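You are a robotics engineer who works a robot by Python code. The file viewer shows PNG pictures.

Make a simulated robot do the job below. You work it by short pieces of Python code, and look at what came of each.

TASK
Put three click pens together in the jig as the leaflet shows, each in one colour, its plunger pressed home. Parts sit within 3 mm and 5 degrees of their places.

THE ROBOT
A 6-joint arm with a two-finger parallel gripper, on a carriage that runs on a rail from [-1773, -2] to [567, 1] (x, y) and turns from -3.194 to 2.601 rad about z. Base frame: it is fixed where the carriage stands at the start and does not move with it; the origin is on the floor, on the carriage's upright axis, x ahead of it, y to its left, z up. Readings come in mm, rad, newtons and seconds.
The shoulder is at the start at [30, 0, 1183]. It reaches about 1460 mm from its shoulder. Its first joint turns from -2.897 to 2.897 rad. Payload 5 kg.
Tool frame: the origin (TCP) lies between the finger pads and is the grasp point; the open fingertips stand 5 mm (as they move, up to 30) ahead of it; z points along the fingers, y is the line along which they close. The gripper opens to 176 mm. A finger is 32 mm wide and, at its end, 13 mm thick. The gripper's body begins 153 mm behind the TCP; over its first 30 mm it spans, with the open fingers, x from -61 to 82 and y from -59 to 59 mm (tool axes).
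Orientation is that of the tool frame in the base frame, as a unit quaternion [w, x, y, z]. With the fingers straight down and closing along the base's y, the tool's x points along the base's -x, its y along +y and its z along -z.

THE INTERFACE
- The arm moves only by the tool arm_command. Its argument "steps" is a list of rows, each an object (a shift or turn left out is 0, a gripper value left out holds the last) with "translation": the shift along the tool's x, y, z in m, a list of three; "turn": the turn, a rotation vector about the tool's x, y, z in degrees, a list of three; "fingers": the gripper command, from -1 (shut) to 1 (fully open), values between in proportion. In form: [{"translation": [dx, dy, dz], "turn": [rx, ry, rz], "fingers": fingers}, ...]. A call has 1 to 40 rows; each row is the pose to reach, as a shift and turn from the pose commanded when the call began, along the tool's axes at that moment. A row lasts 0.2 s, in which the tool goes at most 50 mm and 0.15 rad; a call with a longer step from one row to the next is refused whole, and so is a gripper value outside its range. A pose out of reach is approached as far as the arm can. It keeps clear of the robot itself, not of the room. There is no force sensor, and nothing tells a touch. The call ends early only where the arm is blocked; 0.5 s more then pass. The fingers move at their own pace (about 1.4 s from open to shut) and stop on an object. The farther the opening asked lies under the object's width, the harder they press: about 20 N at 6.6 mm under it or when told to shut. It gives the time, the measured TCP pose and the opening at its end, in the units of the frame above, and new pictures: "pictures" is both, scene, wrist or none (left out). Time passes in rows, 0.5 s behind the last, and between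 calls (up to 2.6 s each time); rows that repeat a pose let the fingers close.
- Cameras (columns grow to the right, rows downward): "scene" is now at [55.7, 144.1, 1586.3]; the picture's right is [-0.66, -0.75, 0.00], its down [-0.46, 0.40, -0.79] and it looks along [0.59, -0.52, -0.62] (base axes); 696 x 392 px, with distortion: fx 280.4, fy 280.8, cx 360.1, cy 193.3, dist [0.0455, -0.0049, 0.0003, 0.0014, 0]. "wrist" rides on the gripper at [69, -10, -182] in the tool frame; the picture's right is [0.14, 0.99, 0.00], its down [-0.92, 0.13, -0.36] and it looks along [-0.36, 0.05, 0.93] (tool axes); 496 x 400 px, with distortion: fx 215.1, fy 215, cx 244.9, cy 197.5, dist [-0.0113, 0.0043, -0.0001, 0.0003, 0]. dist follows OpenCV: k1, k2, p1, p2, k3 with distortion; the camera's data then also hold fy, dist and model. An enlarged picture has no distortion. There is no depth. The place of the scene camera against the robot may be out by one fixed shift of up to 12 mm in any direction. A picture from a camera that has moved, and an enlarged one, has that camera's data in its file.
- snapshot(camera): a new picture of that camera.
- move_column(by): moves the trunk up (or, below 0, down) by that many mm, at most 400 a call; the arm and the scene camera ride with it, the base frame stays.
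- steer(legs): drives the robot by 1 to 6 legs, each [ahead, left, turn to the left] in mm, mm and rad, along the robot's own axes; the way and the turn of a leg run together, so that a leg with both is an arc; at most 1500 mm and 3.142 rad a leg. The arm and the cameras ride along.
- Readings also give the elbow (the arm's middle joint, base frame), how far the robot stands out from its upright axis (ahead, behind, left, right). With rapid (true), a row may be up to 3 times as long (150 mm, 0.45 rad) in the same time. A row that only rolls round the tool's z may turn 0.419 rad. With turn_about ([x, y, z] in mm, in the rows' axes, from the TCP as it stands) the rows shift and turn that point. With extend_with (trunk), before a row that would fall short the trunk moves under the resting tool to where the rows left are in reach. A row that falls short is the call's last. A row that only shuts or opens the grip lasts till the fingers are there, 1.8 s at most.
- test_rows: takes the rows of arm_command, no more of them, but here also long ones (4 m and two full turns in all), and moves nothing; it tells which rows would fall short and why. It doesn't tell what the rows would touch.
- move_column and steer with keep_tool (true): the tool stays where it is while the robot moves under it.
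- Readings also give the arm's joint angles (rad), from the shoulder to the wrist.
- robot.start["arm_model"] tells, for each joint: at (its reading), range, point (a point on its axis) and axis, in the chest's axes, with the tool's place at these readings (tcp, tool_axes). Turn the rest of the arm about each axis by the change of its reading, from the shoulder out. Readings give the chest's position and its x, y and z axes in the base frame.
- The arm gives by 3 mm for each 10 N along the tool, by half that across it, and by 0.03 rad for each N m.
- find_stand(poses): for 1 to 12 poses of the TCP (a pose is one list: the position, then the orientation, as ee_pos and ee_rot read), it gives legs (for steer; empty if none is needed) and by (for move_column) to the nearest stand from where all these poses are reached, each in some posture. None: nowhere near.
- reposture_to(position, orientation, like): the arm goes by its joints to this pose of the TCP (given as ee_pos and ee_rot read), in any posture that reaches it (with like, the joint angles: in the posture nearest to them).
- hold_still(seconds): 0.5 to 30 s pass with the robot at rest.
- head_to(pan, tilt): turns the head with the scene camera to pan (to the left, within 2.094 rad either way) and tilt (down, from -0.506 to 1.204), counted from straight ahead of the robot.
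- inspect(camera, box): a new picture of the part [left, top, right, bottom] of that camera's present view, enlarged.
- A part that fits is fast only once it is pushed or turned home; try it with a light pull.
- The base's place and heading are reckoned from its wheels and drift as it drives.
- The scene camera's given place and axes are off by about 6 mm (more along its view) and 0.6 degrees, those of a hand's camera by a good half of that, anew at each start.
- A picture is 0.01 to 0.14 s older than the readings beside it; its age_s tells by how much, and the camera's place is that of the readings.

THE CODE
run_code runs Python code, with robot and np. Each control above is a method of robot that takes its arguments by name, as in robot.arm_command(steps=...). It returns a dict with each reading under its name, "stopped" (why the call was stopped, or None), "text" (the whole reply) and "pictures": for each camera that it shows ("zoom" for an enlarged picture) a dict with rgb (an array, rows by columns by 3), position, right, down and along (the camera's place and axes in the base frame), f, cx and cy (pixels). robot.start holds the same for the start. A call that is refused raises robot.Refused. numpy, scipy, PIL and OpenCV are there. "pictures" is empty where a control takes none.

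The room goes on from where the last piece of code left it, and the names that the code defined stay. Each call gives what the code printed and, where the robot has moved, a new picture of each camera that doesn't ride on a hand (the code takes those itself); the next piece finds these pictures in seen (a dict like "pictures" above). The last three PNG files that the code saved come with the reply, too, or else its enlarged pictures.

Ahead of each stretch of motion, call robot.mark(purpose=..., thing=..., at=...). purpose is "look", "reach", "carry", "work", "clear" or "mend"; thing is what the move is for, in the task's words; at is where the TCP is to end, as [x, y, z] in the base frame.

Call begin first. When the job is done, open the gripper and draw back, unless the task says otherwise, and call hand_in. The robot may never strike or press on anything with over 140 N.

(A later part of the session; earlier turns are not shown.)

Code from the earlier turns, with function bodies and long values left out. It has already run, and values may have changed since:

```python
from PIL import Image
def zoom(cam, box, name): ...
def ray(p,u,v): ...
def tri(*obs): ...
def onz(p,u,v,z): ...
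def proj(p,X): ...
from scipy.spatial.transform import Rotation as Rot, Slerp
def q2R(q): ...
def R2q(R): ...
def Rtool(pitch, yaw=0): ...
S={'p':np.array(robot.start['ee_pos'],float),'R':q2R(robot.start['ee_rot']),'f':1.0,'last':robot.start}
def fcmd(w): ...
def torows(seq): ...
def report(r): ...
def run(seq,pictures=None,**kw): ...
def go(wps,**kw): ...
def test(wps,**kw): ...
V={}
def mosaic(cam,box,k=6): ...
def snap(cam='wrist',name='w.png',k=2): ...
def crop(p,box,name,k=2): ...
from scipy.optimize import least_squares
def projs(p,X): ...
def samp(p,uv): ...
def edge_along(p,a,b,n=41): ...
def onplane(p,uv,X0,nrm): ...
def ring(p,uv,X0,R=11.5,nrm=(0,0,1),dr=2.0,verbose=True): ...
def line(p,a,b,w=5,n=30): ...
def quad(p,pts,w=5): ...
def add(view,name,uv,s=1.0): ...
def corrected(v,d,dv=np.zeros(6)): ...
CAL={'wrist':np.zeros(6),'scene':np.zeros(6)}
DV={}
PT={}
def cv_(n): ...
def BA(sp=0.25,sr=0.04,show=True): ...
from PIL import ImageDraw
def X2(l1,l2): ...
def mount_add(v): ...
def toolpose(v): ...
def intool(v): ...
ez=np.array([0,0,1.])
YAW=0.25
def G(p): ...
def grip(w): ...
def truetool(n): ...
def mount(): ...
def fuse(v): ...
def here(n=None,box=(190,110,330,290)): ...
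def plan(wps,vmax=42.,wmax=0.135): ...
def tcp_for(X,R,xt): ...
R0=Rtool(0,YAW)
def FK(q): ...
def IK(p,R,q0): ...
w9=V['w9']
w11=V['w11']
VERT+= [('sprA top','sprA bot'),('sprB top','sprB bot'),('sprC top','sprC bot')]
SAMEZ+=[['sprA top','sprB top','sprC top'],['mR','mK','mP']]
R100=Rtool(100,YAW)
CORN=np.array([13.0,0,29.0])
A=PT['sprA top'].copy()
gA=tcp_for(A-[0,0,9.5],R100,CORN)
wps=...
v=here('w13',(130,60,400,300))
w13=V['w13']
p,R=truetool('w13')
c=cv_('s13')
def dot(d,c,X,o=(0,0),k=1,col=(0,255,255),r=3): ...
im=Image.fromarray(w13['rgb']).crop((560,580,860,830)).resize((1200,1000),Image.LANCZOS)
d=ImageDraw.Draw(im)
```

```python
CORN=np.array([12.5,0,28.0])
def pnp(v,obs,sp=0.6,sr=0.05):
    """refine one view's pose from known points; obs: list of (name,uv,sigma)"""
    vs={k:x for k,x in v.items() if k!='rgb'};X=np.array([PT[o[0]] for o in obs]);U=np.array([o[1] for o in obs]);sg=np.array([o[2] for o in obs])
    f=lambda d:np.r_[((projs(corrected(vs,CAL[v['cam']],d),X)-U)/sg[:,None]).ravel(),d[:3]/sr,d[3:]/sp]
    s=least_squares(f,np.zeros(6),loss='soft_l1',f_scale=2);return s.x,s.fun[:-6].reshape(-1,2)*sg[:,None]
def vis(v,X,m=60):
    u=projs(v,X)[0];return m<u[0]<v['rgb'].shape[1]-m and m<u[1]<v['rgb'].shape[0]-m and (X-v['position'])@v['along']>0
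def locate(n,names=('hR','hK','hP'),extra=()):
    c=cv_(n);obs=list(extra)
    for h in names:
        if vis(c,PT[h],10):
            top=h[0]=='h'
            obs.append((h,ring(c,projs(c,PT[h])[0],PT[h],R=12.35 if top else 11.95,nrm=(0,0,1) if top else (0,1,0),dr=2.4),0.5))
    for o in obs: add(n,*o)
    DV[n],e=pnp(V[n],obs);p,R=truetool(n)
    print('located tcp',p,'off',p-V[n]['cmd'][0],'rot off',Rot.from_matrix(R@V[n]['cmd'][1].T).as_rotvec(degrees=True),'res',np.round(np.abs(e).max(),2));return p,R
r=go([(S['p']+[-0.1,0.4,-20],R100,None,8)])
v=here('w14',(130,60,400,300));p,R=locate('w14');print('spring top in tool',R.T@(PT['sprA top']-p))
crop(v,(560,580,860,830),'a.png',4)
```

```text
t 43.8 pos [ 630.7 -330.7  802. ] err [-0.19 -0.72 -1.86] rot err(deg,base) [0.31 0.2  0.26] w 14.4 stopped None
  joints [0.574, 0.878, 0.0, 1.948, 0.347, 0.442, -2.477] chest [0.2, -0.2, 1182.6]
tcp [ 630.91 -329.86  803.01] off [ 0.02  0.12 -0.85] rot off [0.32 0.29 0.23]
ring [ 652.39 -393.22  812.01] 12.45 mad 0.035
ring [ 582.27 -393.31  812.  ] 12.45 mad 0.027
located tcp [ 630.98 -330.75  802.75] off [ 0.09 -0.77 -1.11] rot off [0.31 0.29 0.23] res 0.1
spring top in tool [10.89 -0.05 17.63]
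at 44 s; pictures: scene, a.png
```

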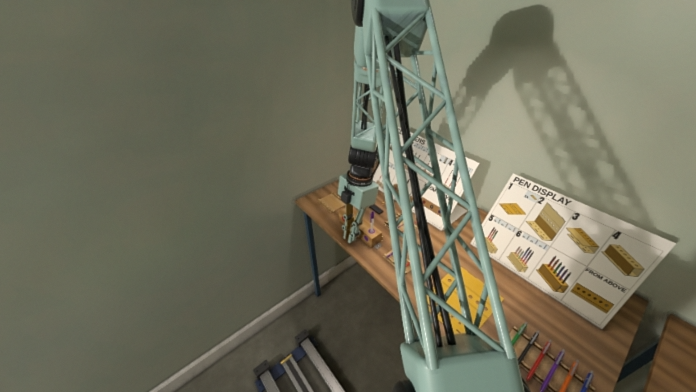

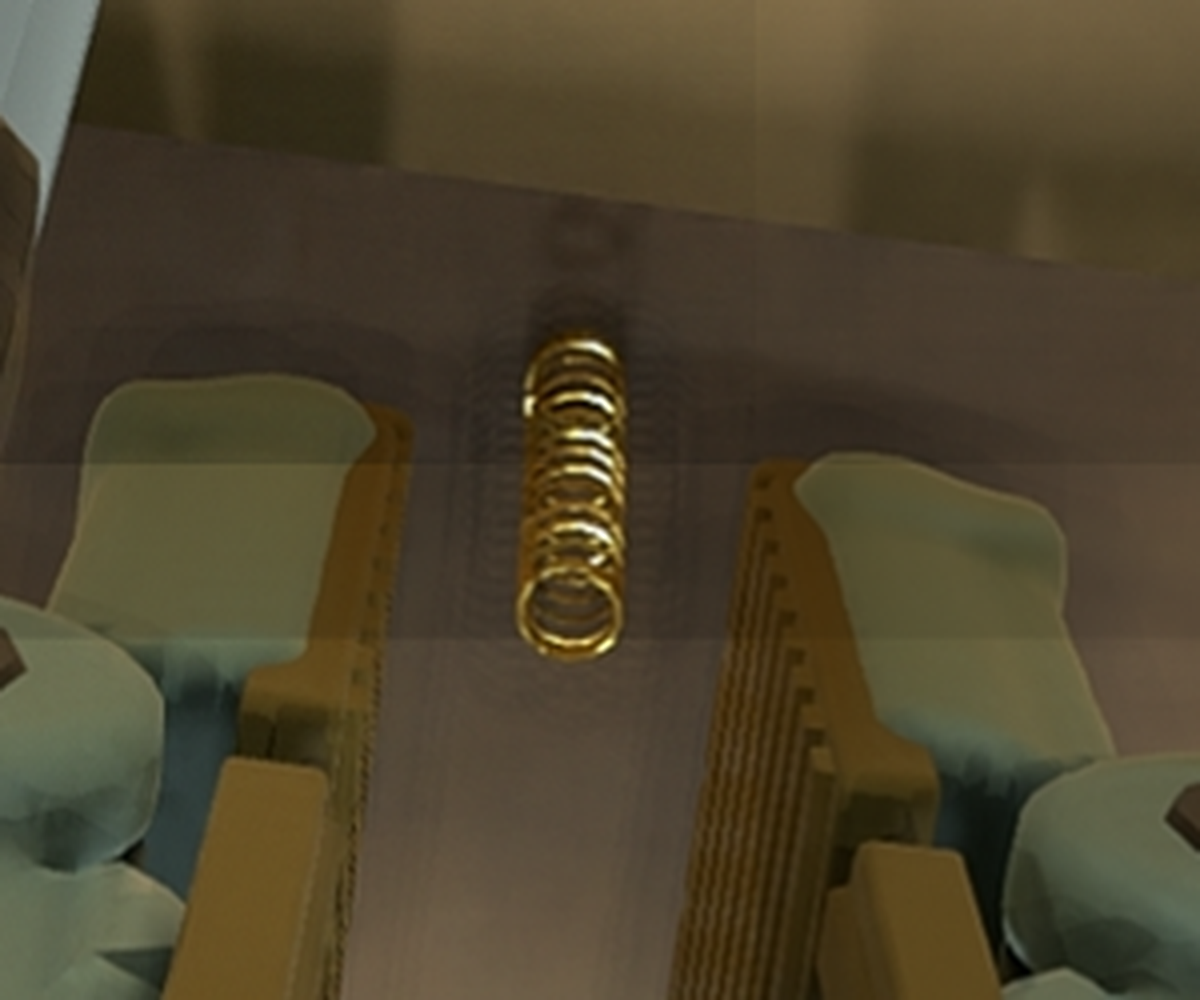

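```python
r=grip(0)
v=here('w15',(130,60,400,300));p,R=locate('w15')
ST=R.T@(PT['sprA top']-p);SB=R.T@(PT['sprA top']-[0,0,24]-p);print(ST,SB)
def circ(d,c,X,nrm,R,o=(0,0),k=1,col=(0,255,255)):
    nrm=np.array(nrm,float);nrm/=np.linalg.norm(nrm);e1=np.cross(nrm,[0.3,1,0.1]);e1/=np.linalg.norm(e1);e2=np.cross(nrm,e1);th=np.linspace(0,2*np.pi,40)
    u=(projs(c,X+R*(np.outer(np.cos(th),e1)+np.outer(np.sin(th),e2)))-np.array(o)+0.5)*k-0.5;d.line([tuple(x) for x in u],fill=col)
def show(v,c,centre,half,k,name,circs=(),dots=(),gain=1.0):
    u=projs(c,centre)[0];o=(int(u[0]-half),int(u[1]-half))
    a=np.array(Image.fromarray(v['rgb']).crop((o[0],o[1],o[0]+2*half,o[1]+2*half)))
    if gain!=1: a=(255*(a/255.)**(1/gain)).astype(np.uint8)
    im=Image.fromarray(a).resize((2*half*k,2*half*k),Image.LANCZOS);d=ImageDraw.Draw(im)
    for X,n,R in circs: circ(d,c,np.array(X,float),n,R,o,k)
    if len(dots): dot(d,c,dots,o,k,col=(0,255,0))
    im.save(name);return lambda x,y:(np.array([x,y])+0.5)/k-0.5+o
f=show(v,intool(v),(ST+SB)/2,80,6,'a.png',[(ST,SB-ST,2.25),(SB,SB-ST,2.25)])
```

```text
t 44.4 pos [ 630.7 -330.7  802.3] err [-0.19 -0.72 -1.56] rot err(deg,base) [-0.26 -0.21  0.3 ] w 4.2 stopped None
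  joints [0.572, 0.876, 0.0, 1.955, 0.356, 0.428, -2.485] chest [0.1, -0.2, 1182.6]
tcp [ 630.98 -330.44  802.27] off [ 0.09 -0.46 -1.59] rot off [-0.21 -0.19  0.2 ]
ring [ 652.27 -394.13  812.01] 12.41 mad 0.031
ring [ 582.38 -394.19  812.  ] 12.4 mad 0.029
located tcp [ 631.11 -330.55  802.52] off [ 0.22 -0.57 -1.34] rot off [-0.21 -0.19  0.2 ] res 0.06
[10.88  0.25 17.46] [14.96  0.33 41.11]
at 44 s; pictures: scene, a.png
```

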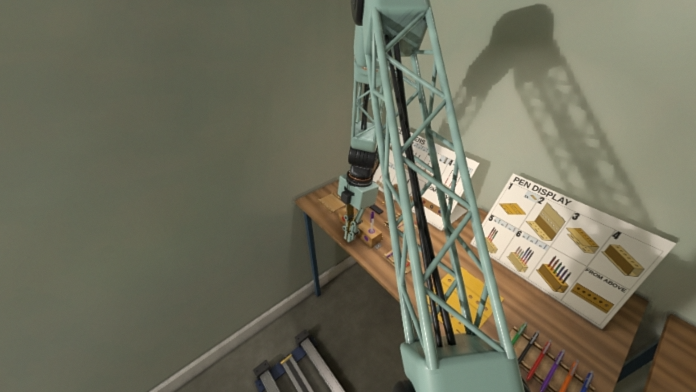

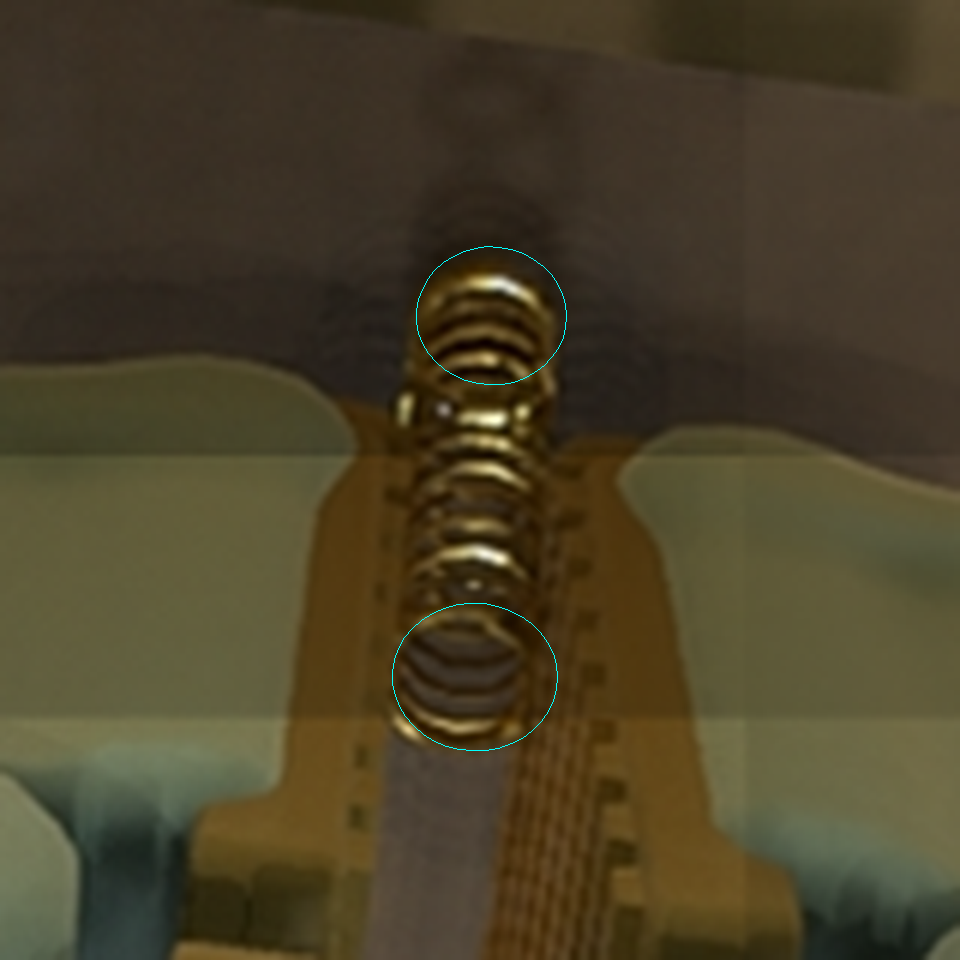

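```python
SB=np.array([14.5,0,40.6]);ST=np.array([10.9,0,17.5])
M={c:PT['m'+c].copy() for c in 'PKR'}
OFF=np.array([0.1,-0.5,-1.0])
T=lambda X,R=None,xt=None: G(tcp_for(X,R100 if R is None else R,SB if xt is None else xt))
end=T(M['K']+[0,0,5])
robot.mark(purpose='carry',thing='spring',at=end.tolist())
wps=[(S['p']+[0,0,25],R100,None,20),(T([636,-345,905]),R100),(T(M['K']+[-3,12,28]),R100,None,30),(T(M['K']+[0,0,16]),R100,None,16),(end,R100,None,8)]
r=go(wps)
v=here('w16',(130,40,400,300));p,R=locate('w16')
c=cv_('w16');print('tip - mouth',p+R@SB-M['K'])
Image.fromarray(v['rgb']).save('a.png')
f=show(v,c,p+R@SB,80,6,'b.png',[(p+R@SB,ez,2.25),(M['K'],ez,3.3),(M['K'],ez,4.7)],gain=1.5)
V['s16']=mosaic('scene',[310,150,426,240]);fs=show(V['s16'],cv_('s16'),M['K'],60,8,'c.png',[(p+R@SB,ez,2.25),(M['K'],ez,4.7)],gain=1.3)
```

```text
t 46.9 pos [ 652.5 -386.8  955.1] err [ 0.2  -0.47 -1.38] rot err(deg,base) [ 0.06 -0.04  0.15] w 4.2 stopped None
  joints [0.62, 0.716, 0.0, 1.819, 0.215, 0.721, -2.368] chest [0.2, -0.2, 1182.6]
tcp [ 652.58 -386.99  955.28] off [ 0.28 -0.66 -1.2 ] rot off [ 0.02 -0.03  0.16]
ring [ 722.36 -393.74  812.03] 12.44 mad 0.033
ring [ 652.25 -393.82  812.01] 12.43 mad 0.031
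ring [ 582.02 -393.78  812.  ] 12.45 mad 0.035
located tcp [ 652.73 -387.17  954.7 ] off [ 0.43 -0.84 -1.78] rot off [ 0.   -0.04  0.18] res 0.3
tip - mouth [ 0.38 -0.33  4.22]
at 47 s; pictures: scene, a.png, b.png, c.png
```

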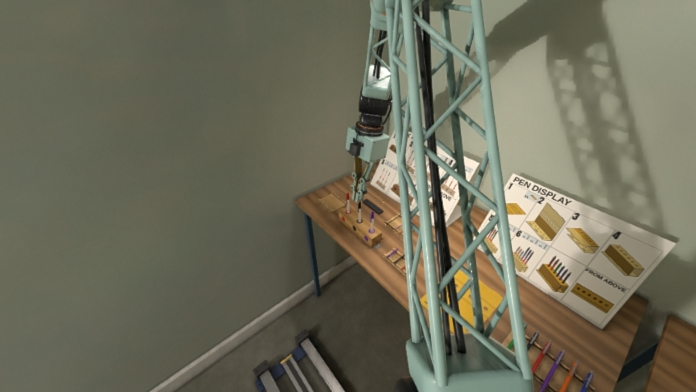

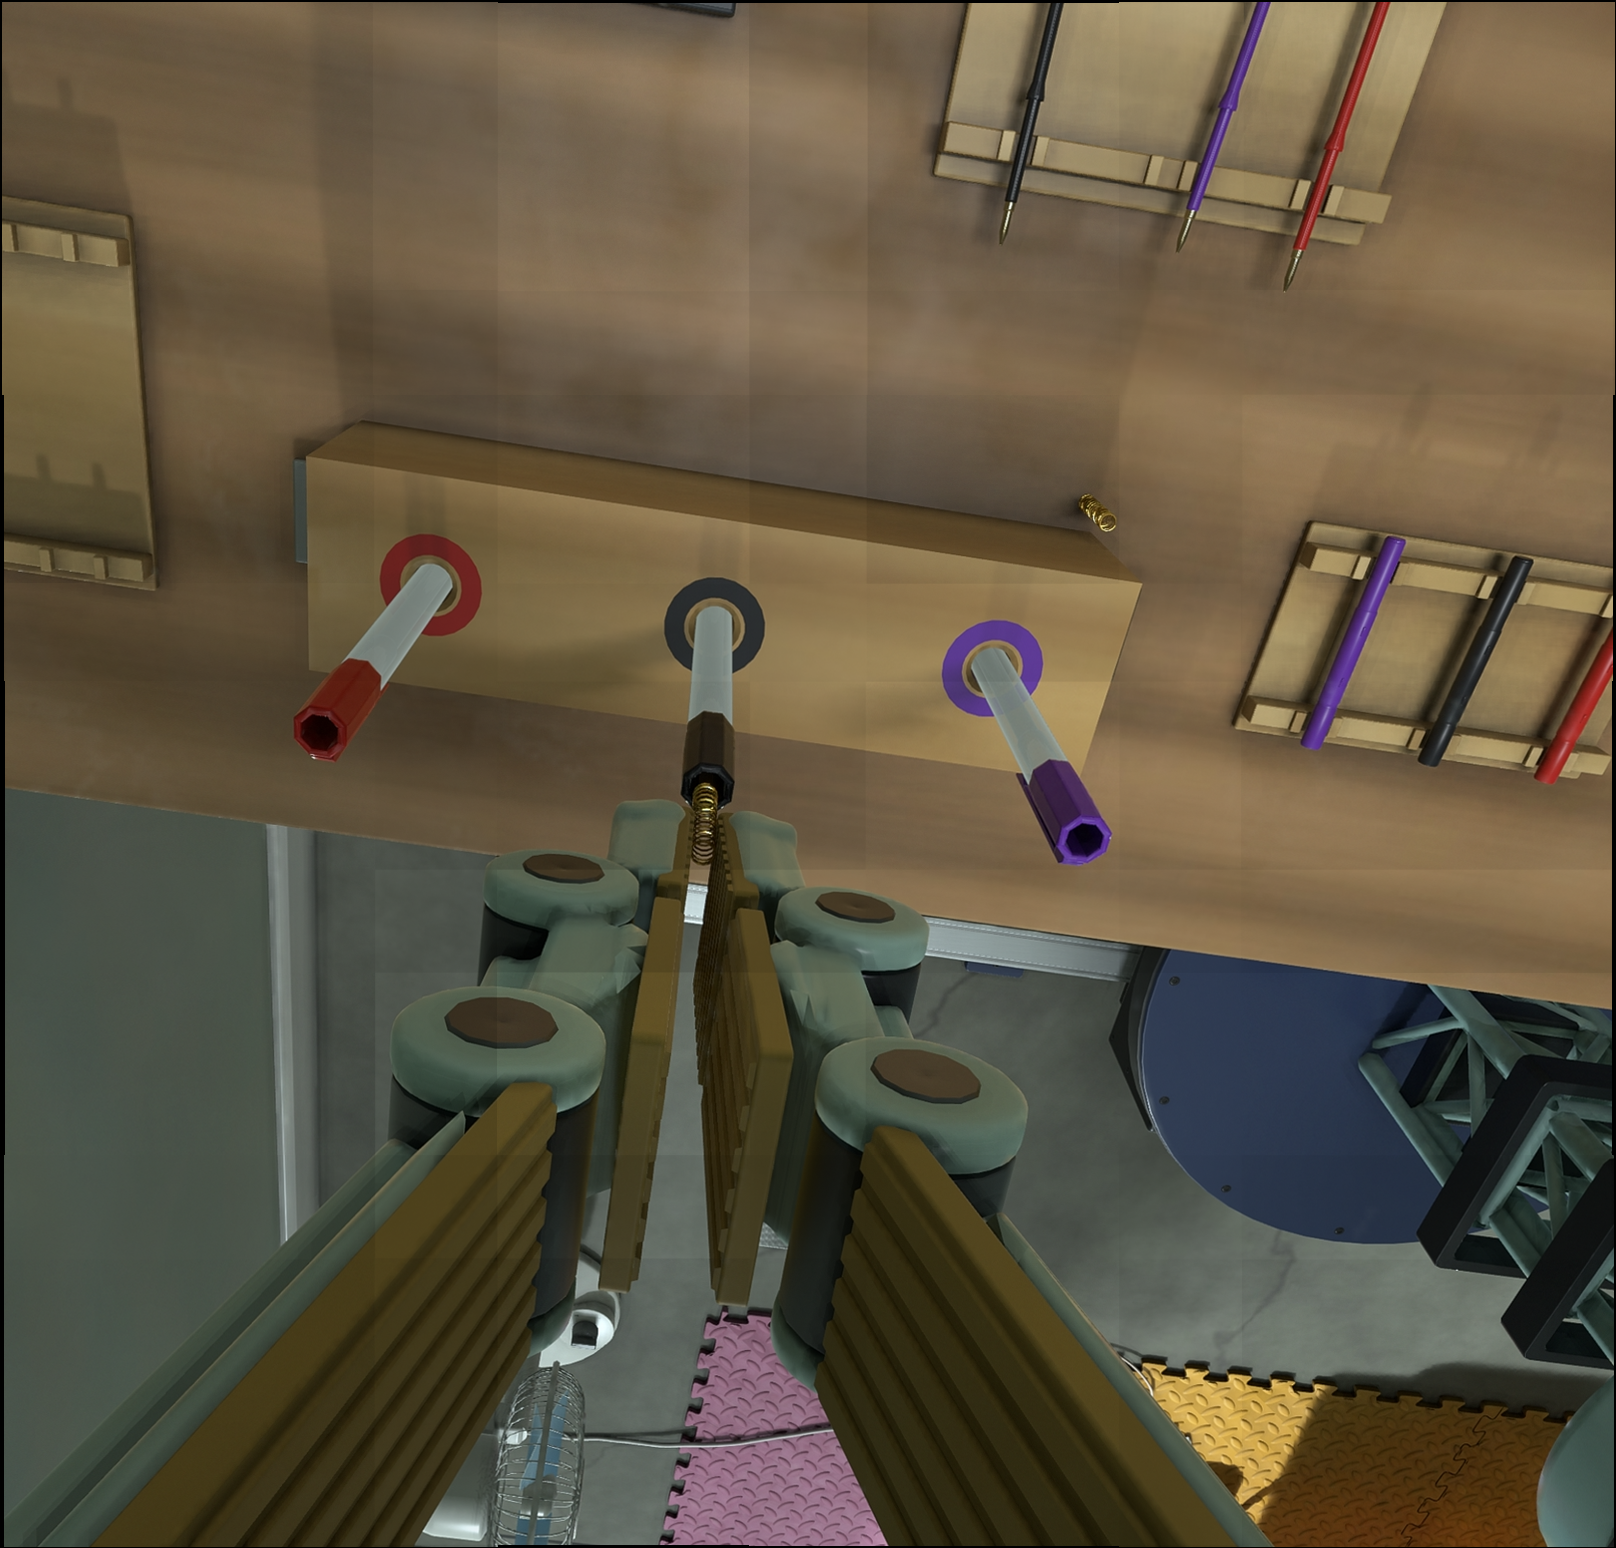

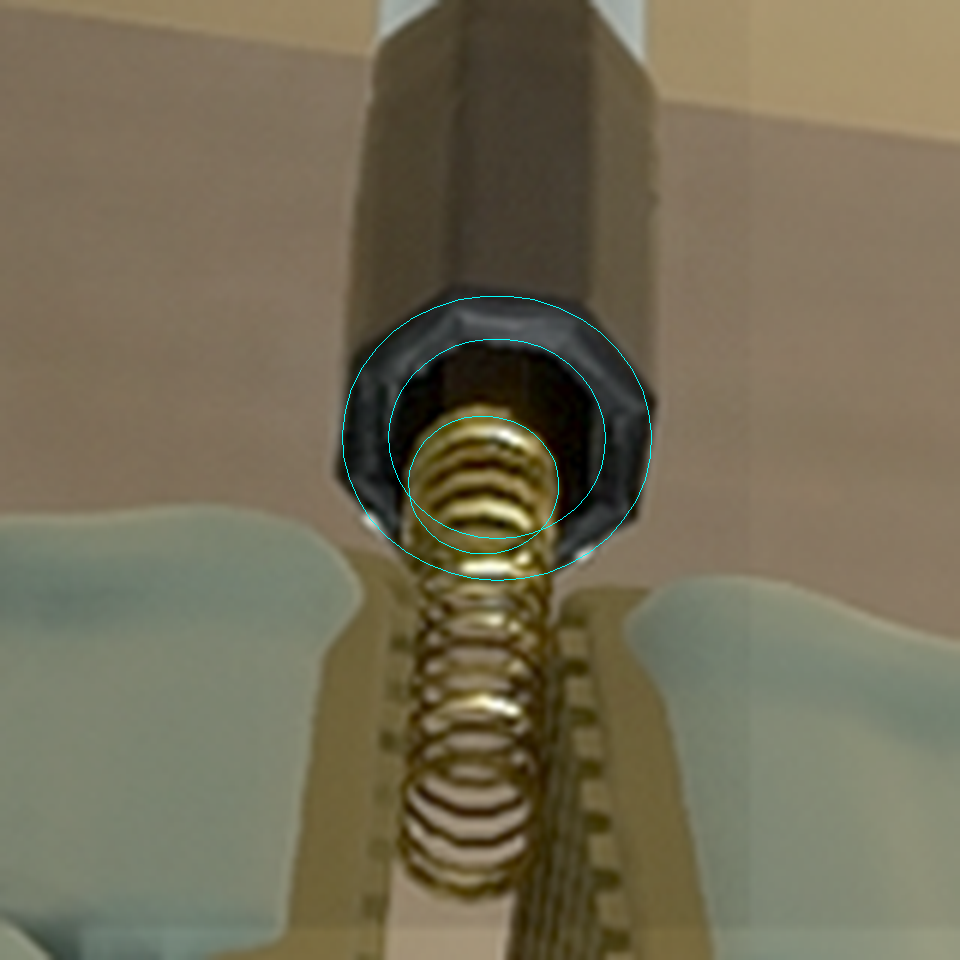

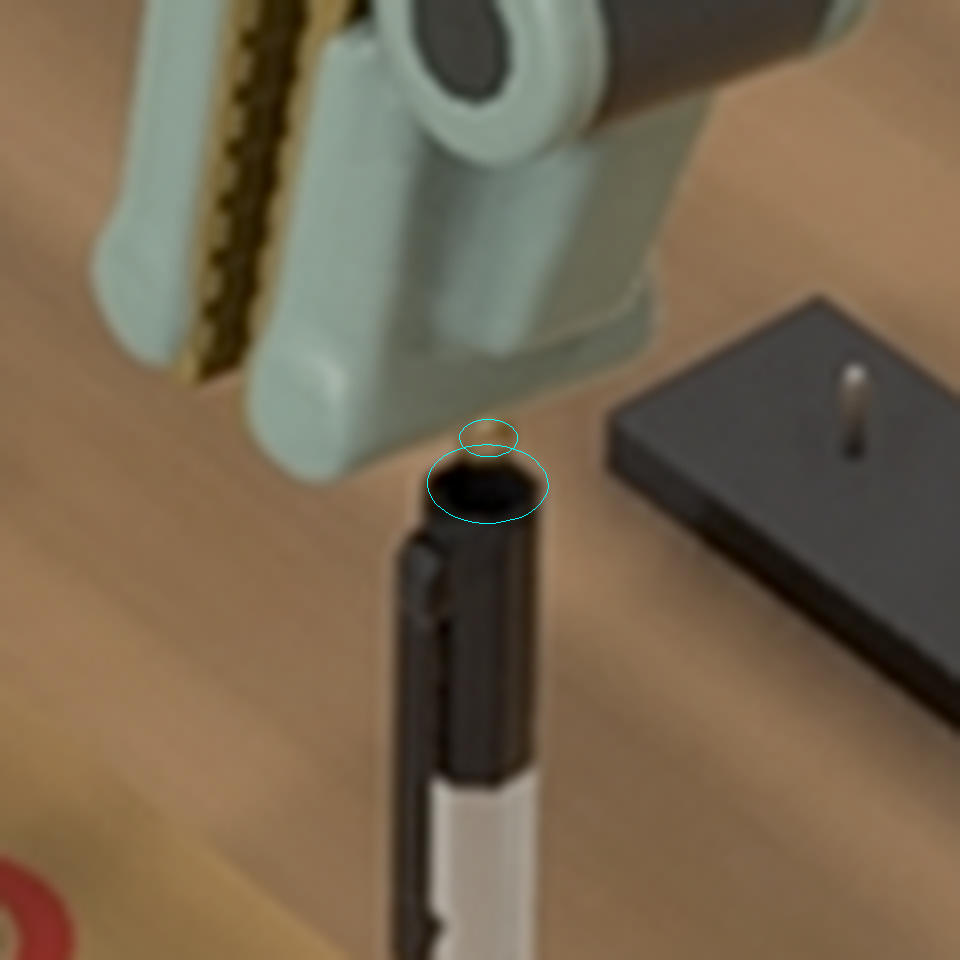

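```python
c=cv_('w16')
for n,u,s in (('mR',(320,733),1),('mP',(1084,837),1),('sprC top',(1107,521),1),('jBR',(1142,584),1),('jBL',(307,456),1),('refK tip',(1002,244),1.5),('refP tip',(1179,252),1.5),('refR tip',(1285,291),1.5),('plP end',(1396,540),2),('plP tip',(1310,745),2),('plK end',(1523,560),2),('plK tip',(1429,762),2),('plR tip',(1544,779),2)): add('w16',n,u,s)
robot.mark(purpose='carry',thing='spring',at=(S['p']+[-0.4,0.4,-13]).tolist())
r=go([(S['p']+[-0.4,0.4,-4],R100,None,4),(S['p']+[-0.4,0.4,-13],R100,None,5)])
v=here('w17',(150,110,380,260));p,R=locate('w17')
c=cv_('w17');print('tip - mouth',p+R@SB-M['K'])
f=show(v,c,M['K'],80,6,'b.png',[(p+R@ST,ez,2.25),(M['K'],ez,4.7)],gain=1.5)
```

```text
t 48.2 pos [ 651.8 -385.4  943.2] err [-0.1   0.53 -0.28] rot err(deg,base) [ 0.06 -0.04  0.15] w 4.2 stopped None
  joints [0.62, 0.73, 0.0, 1.824, 0.22, 0.702, -2.374] chest [0.2, -0.2, 1182.6]
tcp [ 651.79 -385.88  943.12] off [-0.11  0.05 -0.36] rot off [0.04 0.01 0.17]
ring [ 721.95 -393.18  812.03] 12.43 mad 0.036
ring [ 651.82 -393.23  812.01] 12.43 mad 0.029
ring [ 581.67 -393.33  812.  ] 12.43 mad 0.038
located tcp [ 652.32 -386.56  942.57] off [ 0.42 -0.64 -0.92] rot off [ 0.02 -0.01  0.17] res 0.16
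tip - mouth [-0.05  0.28 -7.92]
at 48 s; pictures: scene, b.png
```

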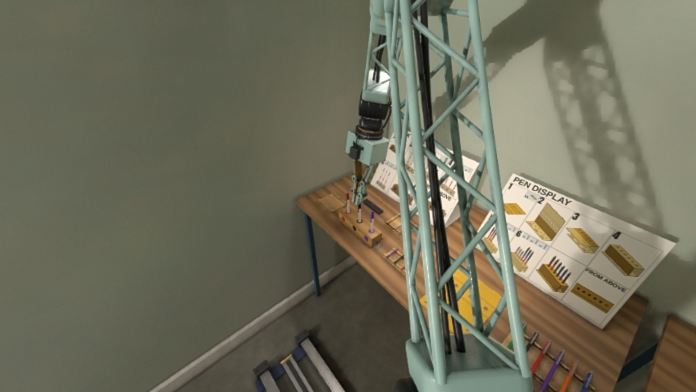

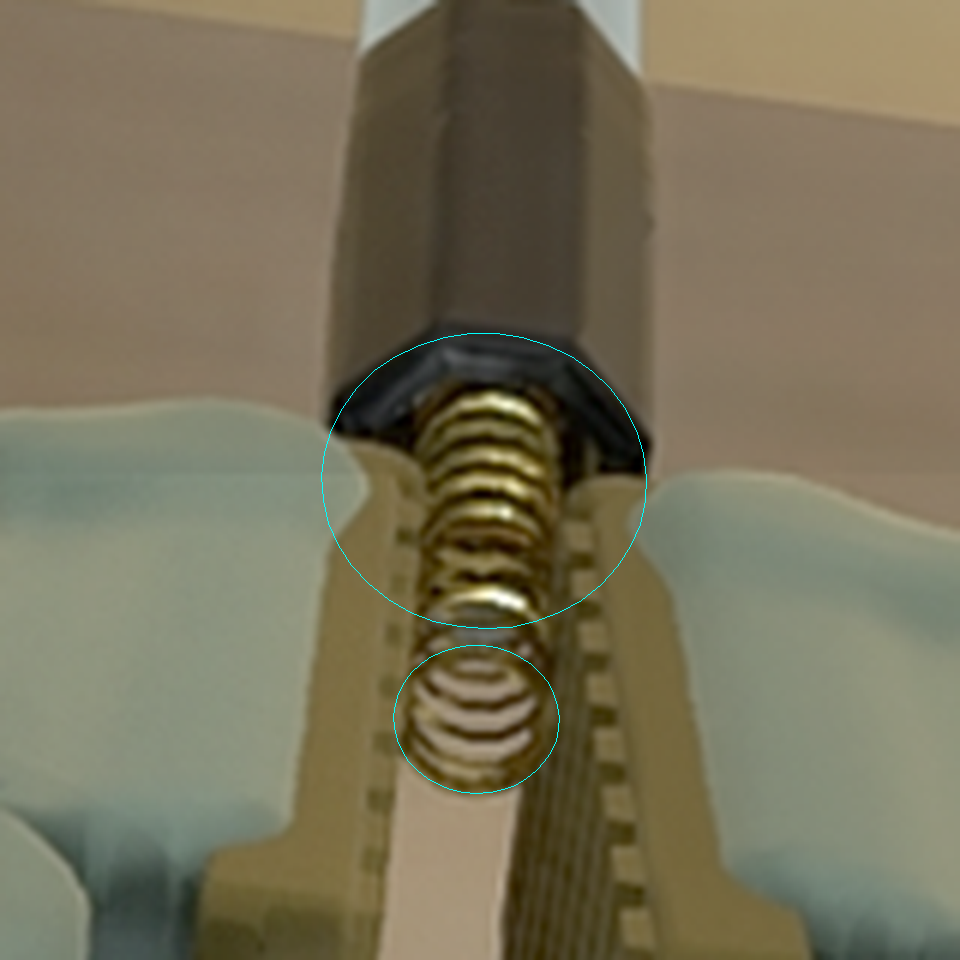

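```python
robot.mark(purpose='clear',thing='spring',at=S['p'].tolist())
r=grip(14)
v=here('w18',(150,110,380,260));p,R=locate('w18');c=cv_('w18')
f=show(v,c,M['K']-[0,0,30],160,3,'a.png',gain=1.3)
V['s18']=mosaic('scene',[310,170,426,250]);fs=show(V['s18'],cv_('s18'),M['K']-[0,0,50],130,4,'b.png',gain=1.2)
```

```text
t 48.7 pos [ 651.7 -385.3  943.4] err [-0.2   0.63 -0.08] rot err(deg,base) [ 0.06 -0.04  0.15] w 14.1 stopped None
  joints [0.62, 0.73, 0.0, 1.824, 0.22, 0.702, -2.374] chest [0.1, -0.2, 1182.6]
tcp [ 651.74 -385.8   943.31] off [-0.15  0.13 -0.17] rot off [0.04 0.   0.18]
ring [ 721.88 -393.01  812.03] 12.44 mad 0.039
ring [ 651.67 -393.06  812.01] 12.44 mad 0.036
ring [ 581.45 -393.15  812.  ] 12.44 mad 0.028
located tcp [ 652.41 -386.57  942.51] off [ 0.51 -0.64 -0.97] rot off [ 0.01 -0.02  0.17] res 0.15
at 49 s; pictures: scene, a.png, b.png
```

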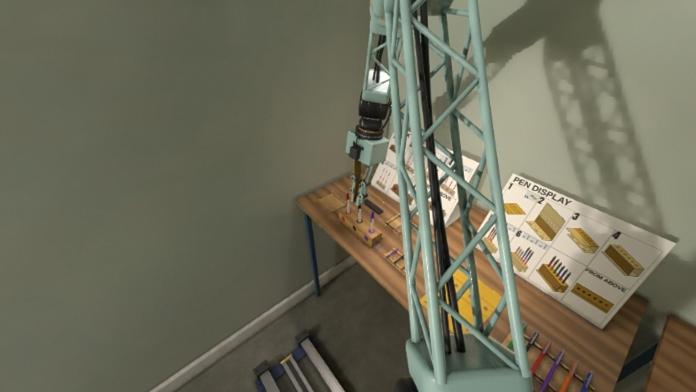

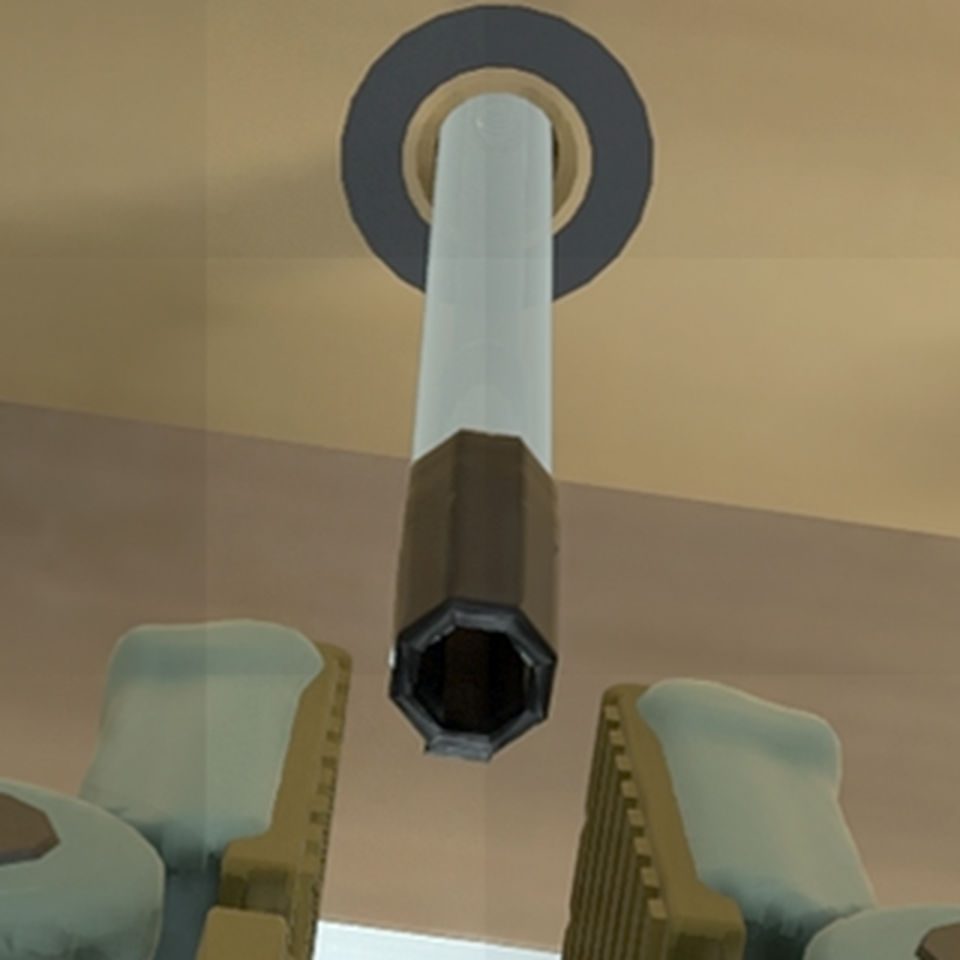

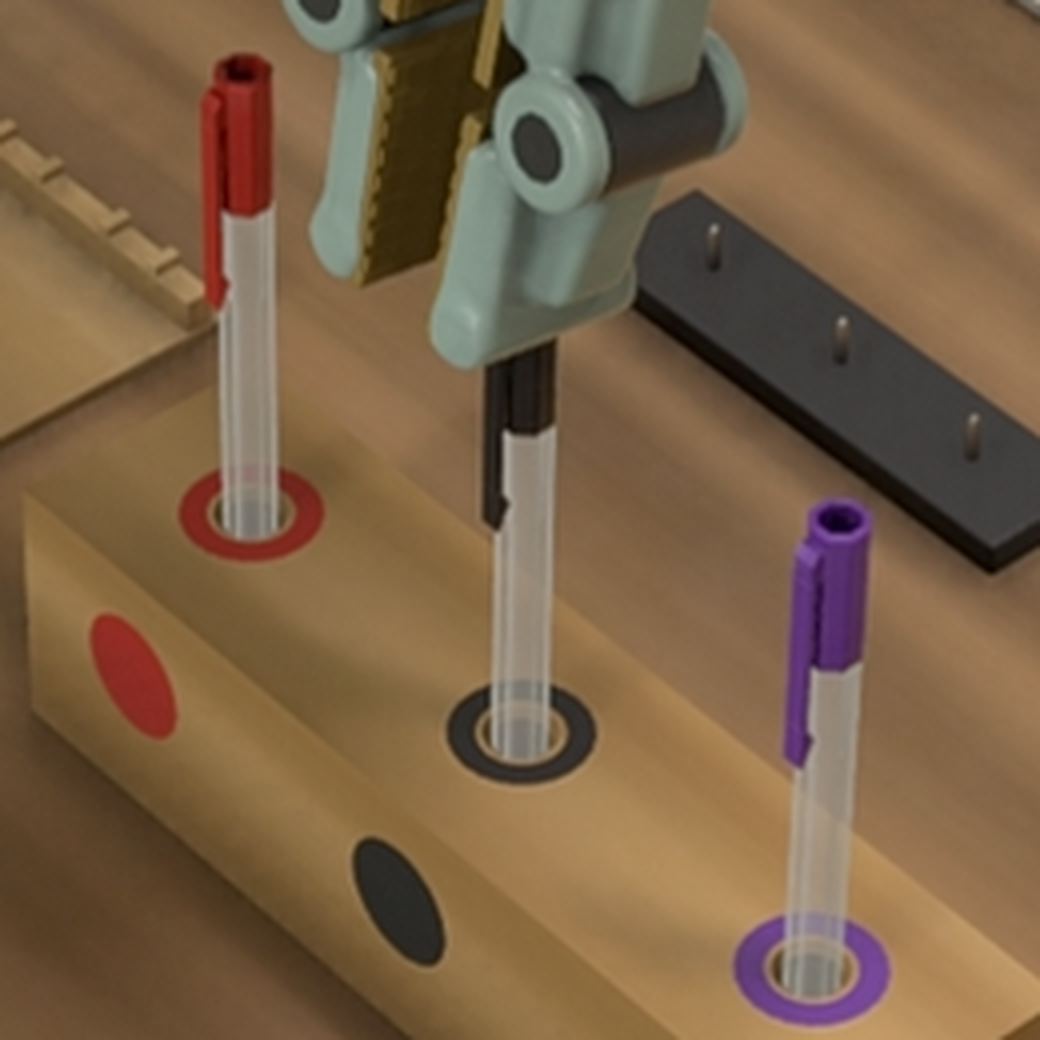

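```python
B=PT['sprB top'].copy();OFF=np.array([0.25,-0.65,-1.1])
gB=tcp_for(B,R100,[10.9,0,17.8]);print(gB)
robot.mark(purpose='reach',thing='spring',at=gB.tolist())
wps=[(S['p']+[6,-30,14],R100,None,25),([690,-510,930],R100),(G(gB+[0,0,50]),R100),(G(gB+[0,0,16]),R100,None,18),(G(gB),R100,None,8)]
r=go(wps)
v=here('w19',(100,110,400,330));p,R=toolpose(v);print('spring top in tool',R.T@(B-p))
Image.fromarray(v['rgb']).save('a.png')
f=show(v,intool(v),[12.7,0,29],80,6,'b.png',[(R.T@(B-p),R.T@ez,2.25)],gain=1.3)
```

```text
[ 704.09 -573.42  802.89]
t 51.6 pos [ 704.8 -572.5  802.9] err [ 0.96  0.27 -1.09] rot err(deg,base) [ 0.06 -0.04  0.15] w 14.1 stopped None
  joints [0.752, 1.058, 0.0, 1.389, 0.173, 0.824, -2.456] chest [0.1, -0.2, 1182.6]
tcp [ 704.48 -572.07  802.69] off [ 0.64  0.7  -1.31] rot off [0.09 0.   0.14]
spring top in tool [12.22  0.42 17.34]
at 52 s; pictures: scene, a.png, b.png
```

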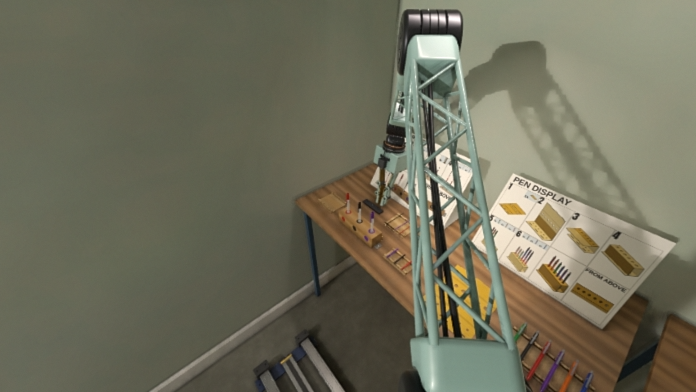

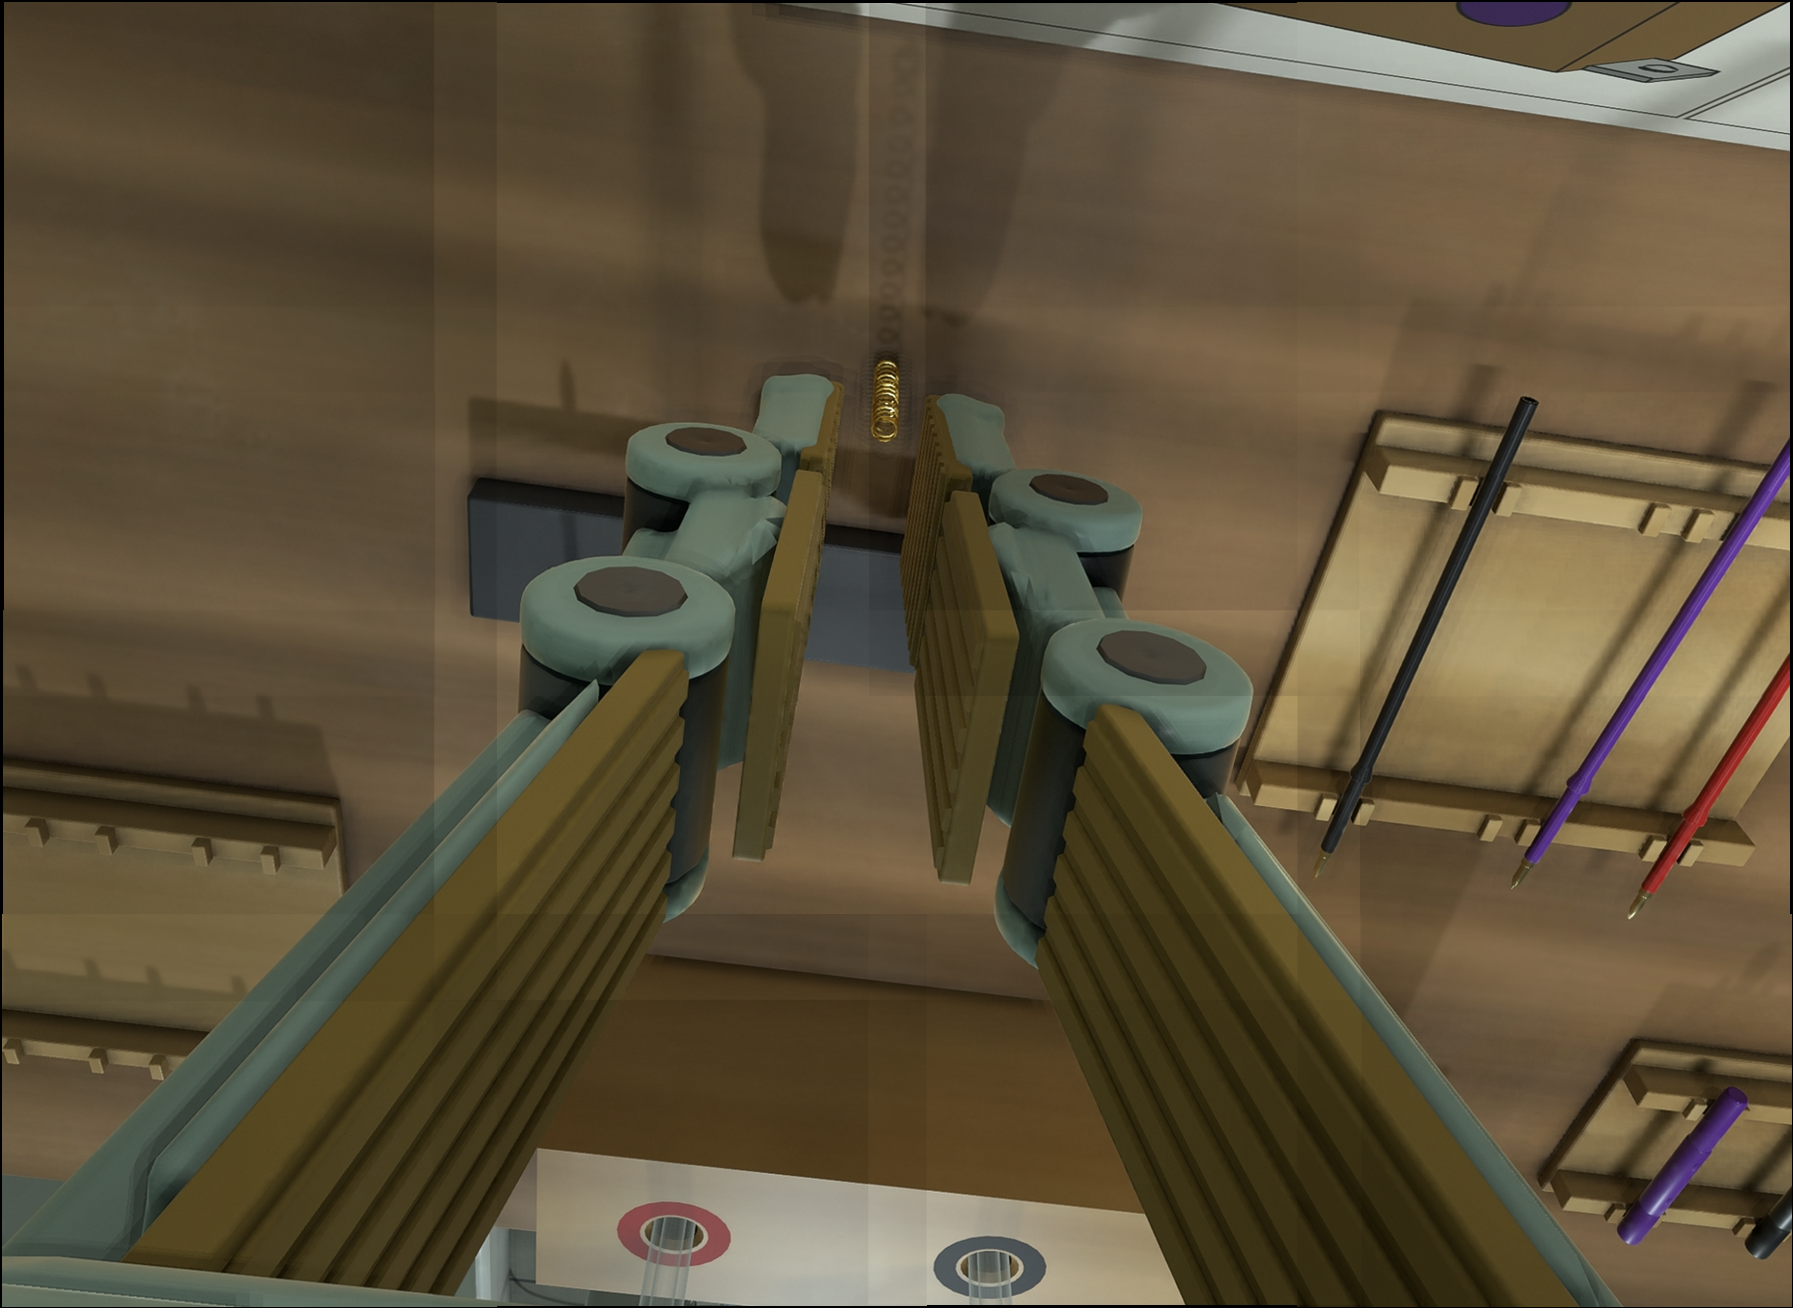

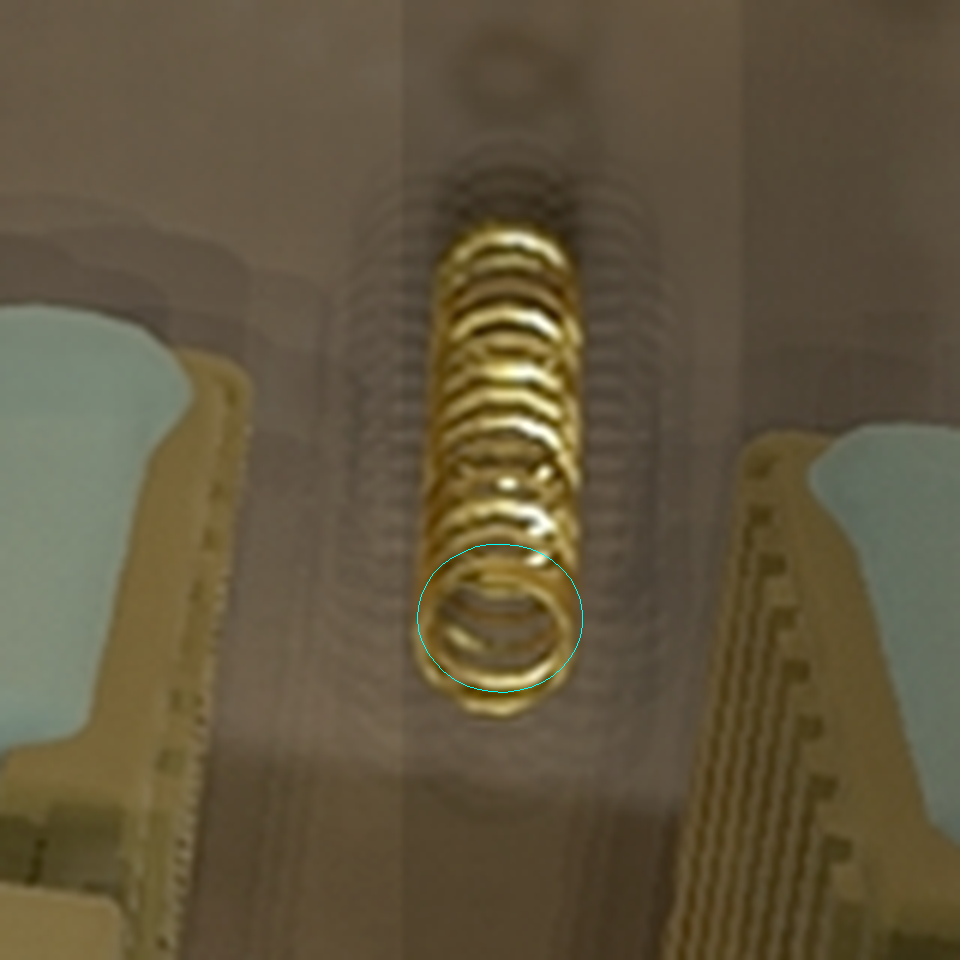

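```python
c=cv_('w19')
p,R=locate('w19',extra=[('sprB top',f(495,640),1),('jBL',(537,1149),1),('refK tip',(1316,876),1.5),('refP tip',(1512,888),1.5),('refR tip',(1629,919),1.5)])
add('w19','refK end',(1529,401),1)
V['w19b']=mosaic('wrist',[300,110,470,330]);fuse(V['w19b']);DV['w19b']=DV['w19']
Image.fromarray(V['w19b']['rgb']).save('a.png')
print('spring top in tool',R.T@(B-p))
r=grip(0)
v=here('w20',(130,110,380,330));p,R=locate('w20')
zt=(R.T@(B-p))[2];print(R.T@(B-p))
f=show(v,intool(v),[12.7,0,29],80,6,'b.png',[(R.T@(B-p),R.T@ez,2.25),(R.T@(B-[0,0,23.4]-p),R.T@ez,2.25)],gain=1.3)
```

```text
ring [ 722.52 -392.45  812.03] 12.47 mad 0.034
ring [ 652.29 -392.59  812.01] 12.46 mad 0.038
ring [ 583.09 -396.18  812.  ] 9.66 mad 0.148
located tcp [ 704.42 -572.52  802.14] off [ 0.58  0.24 -1.85] rot off [0.08 0.05 0.14] res 8.22
spring top in tool [11.67  0.34 16.89]
t 52.1 pos [ 704.8 -572.5  803.2] err [ 0.96  0.27 -0.79] rot err(deg,base) [ 0.06 -0.04  0.15] w 4.3 stopped None
  joints [0.752, 1.058, 0.0, 1.389, 0.173, 0.824, -2.456] chest [0.1, -0.2, 1182.6]
tcp [ 704.5  -572.09  802.97] off [ 0.66  0.68 -1.02] rot off [ 0.08 -0.01  0.15]
ring [ 722.5  -392.66  812.03] 12.46 mad 0.034
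ring [ 652.24 -392.59  812.01] 12.46 mad 0.036
ring [ 582.58 -396.07  812.  ] 9.4 mad 0.296
located tcp [ 704.23 -571.79  802.15] off [ 0.39  0.97 -1.84] rot off [0.06 0.06 0.08] res 6.75
[12.39  0.14 16.77]
at 52 s; pictures: scene, a.png, b.png
```

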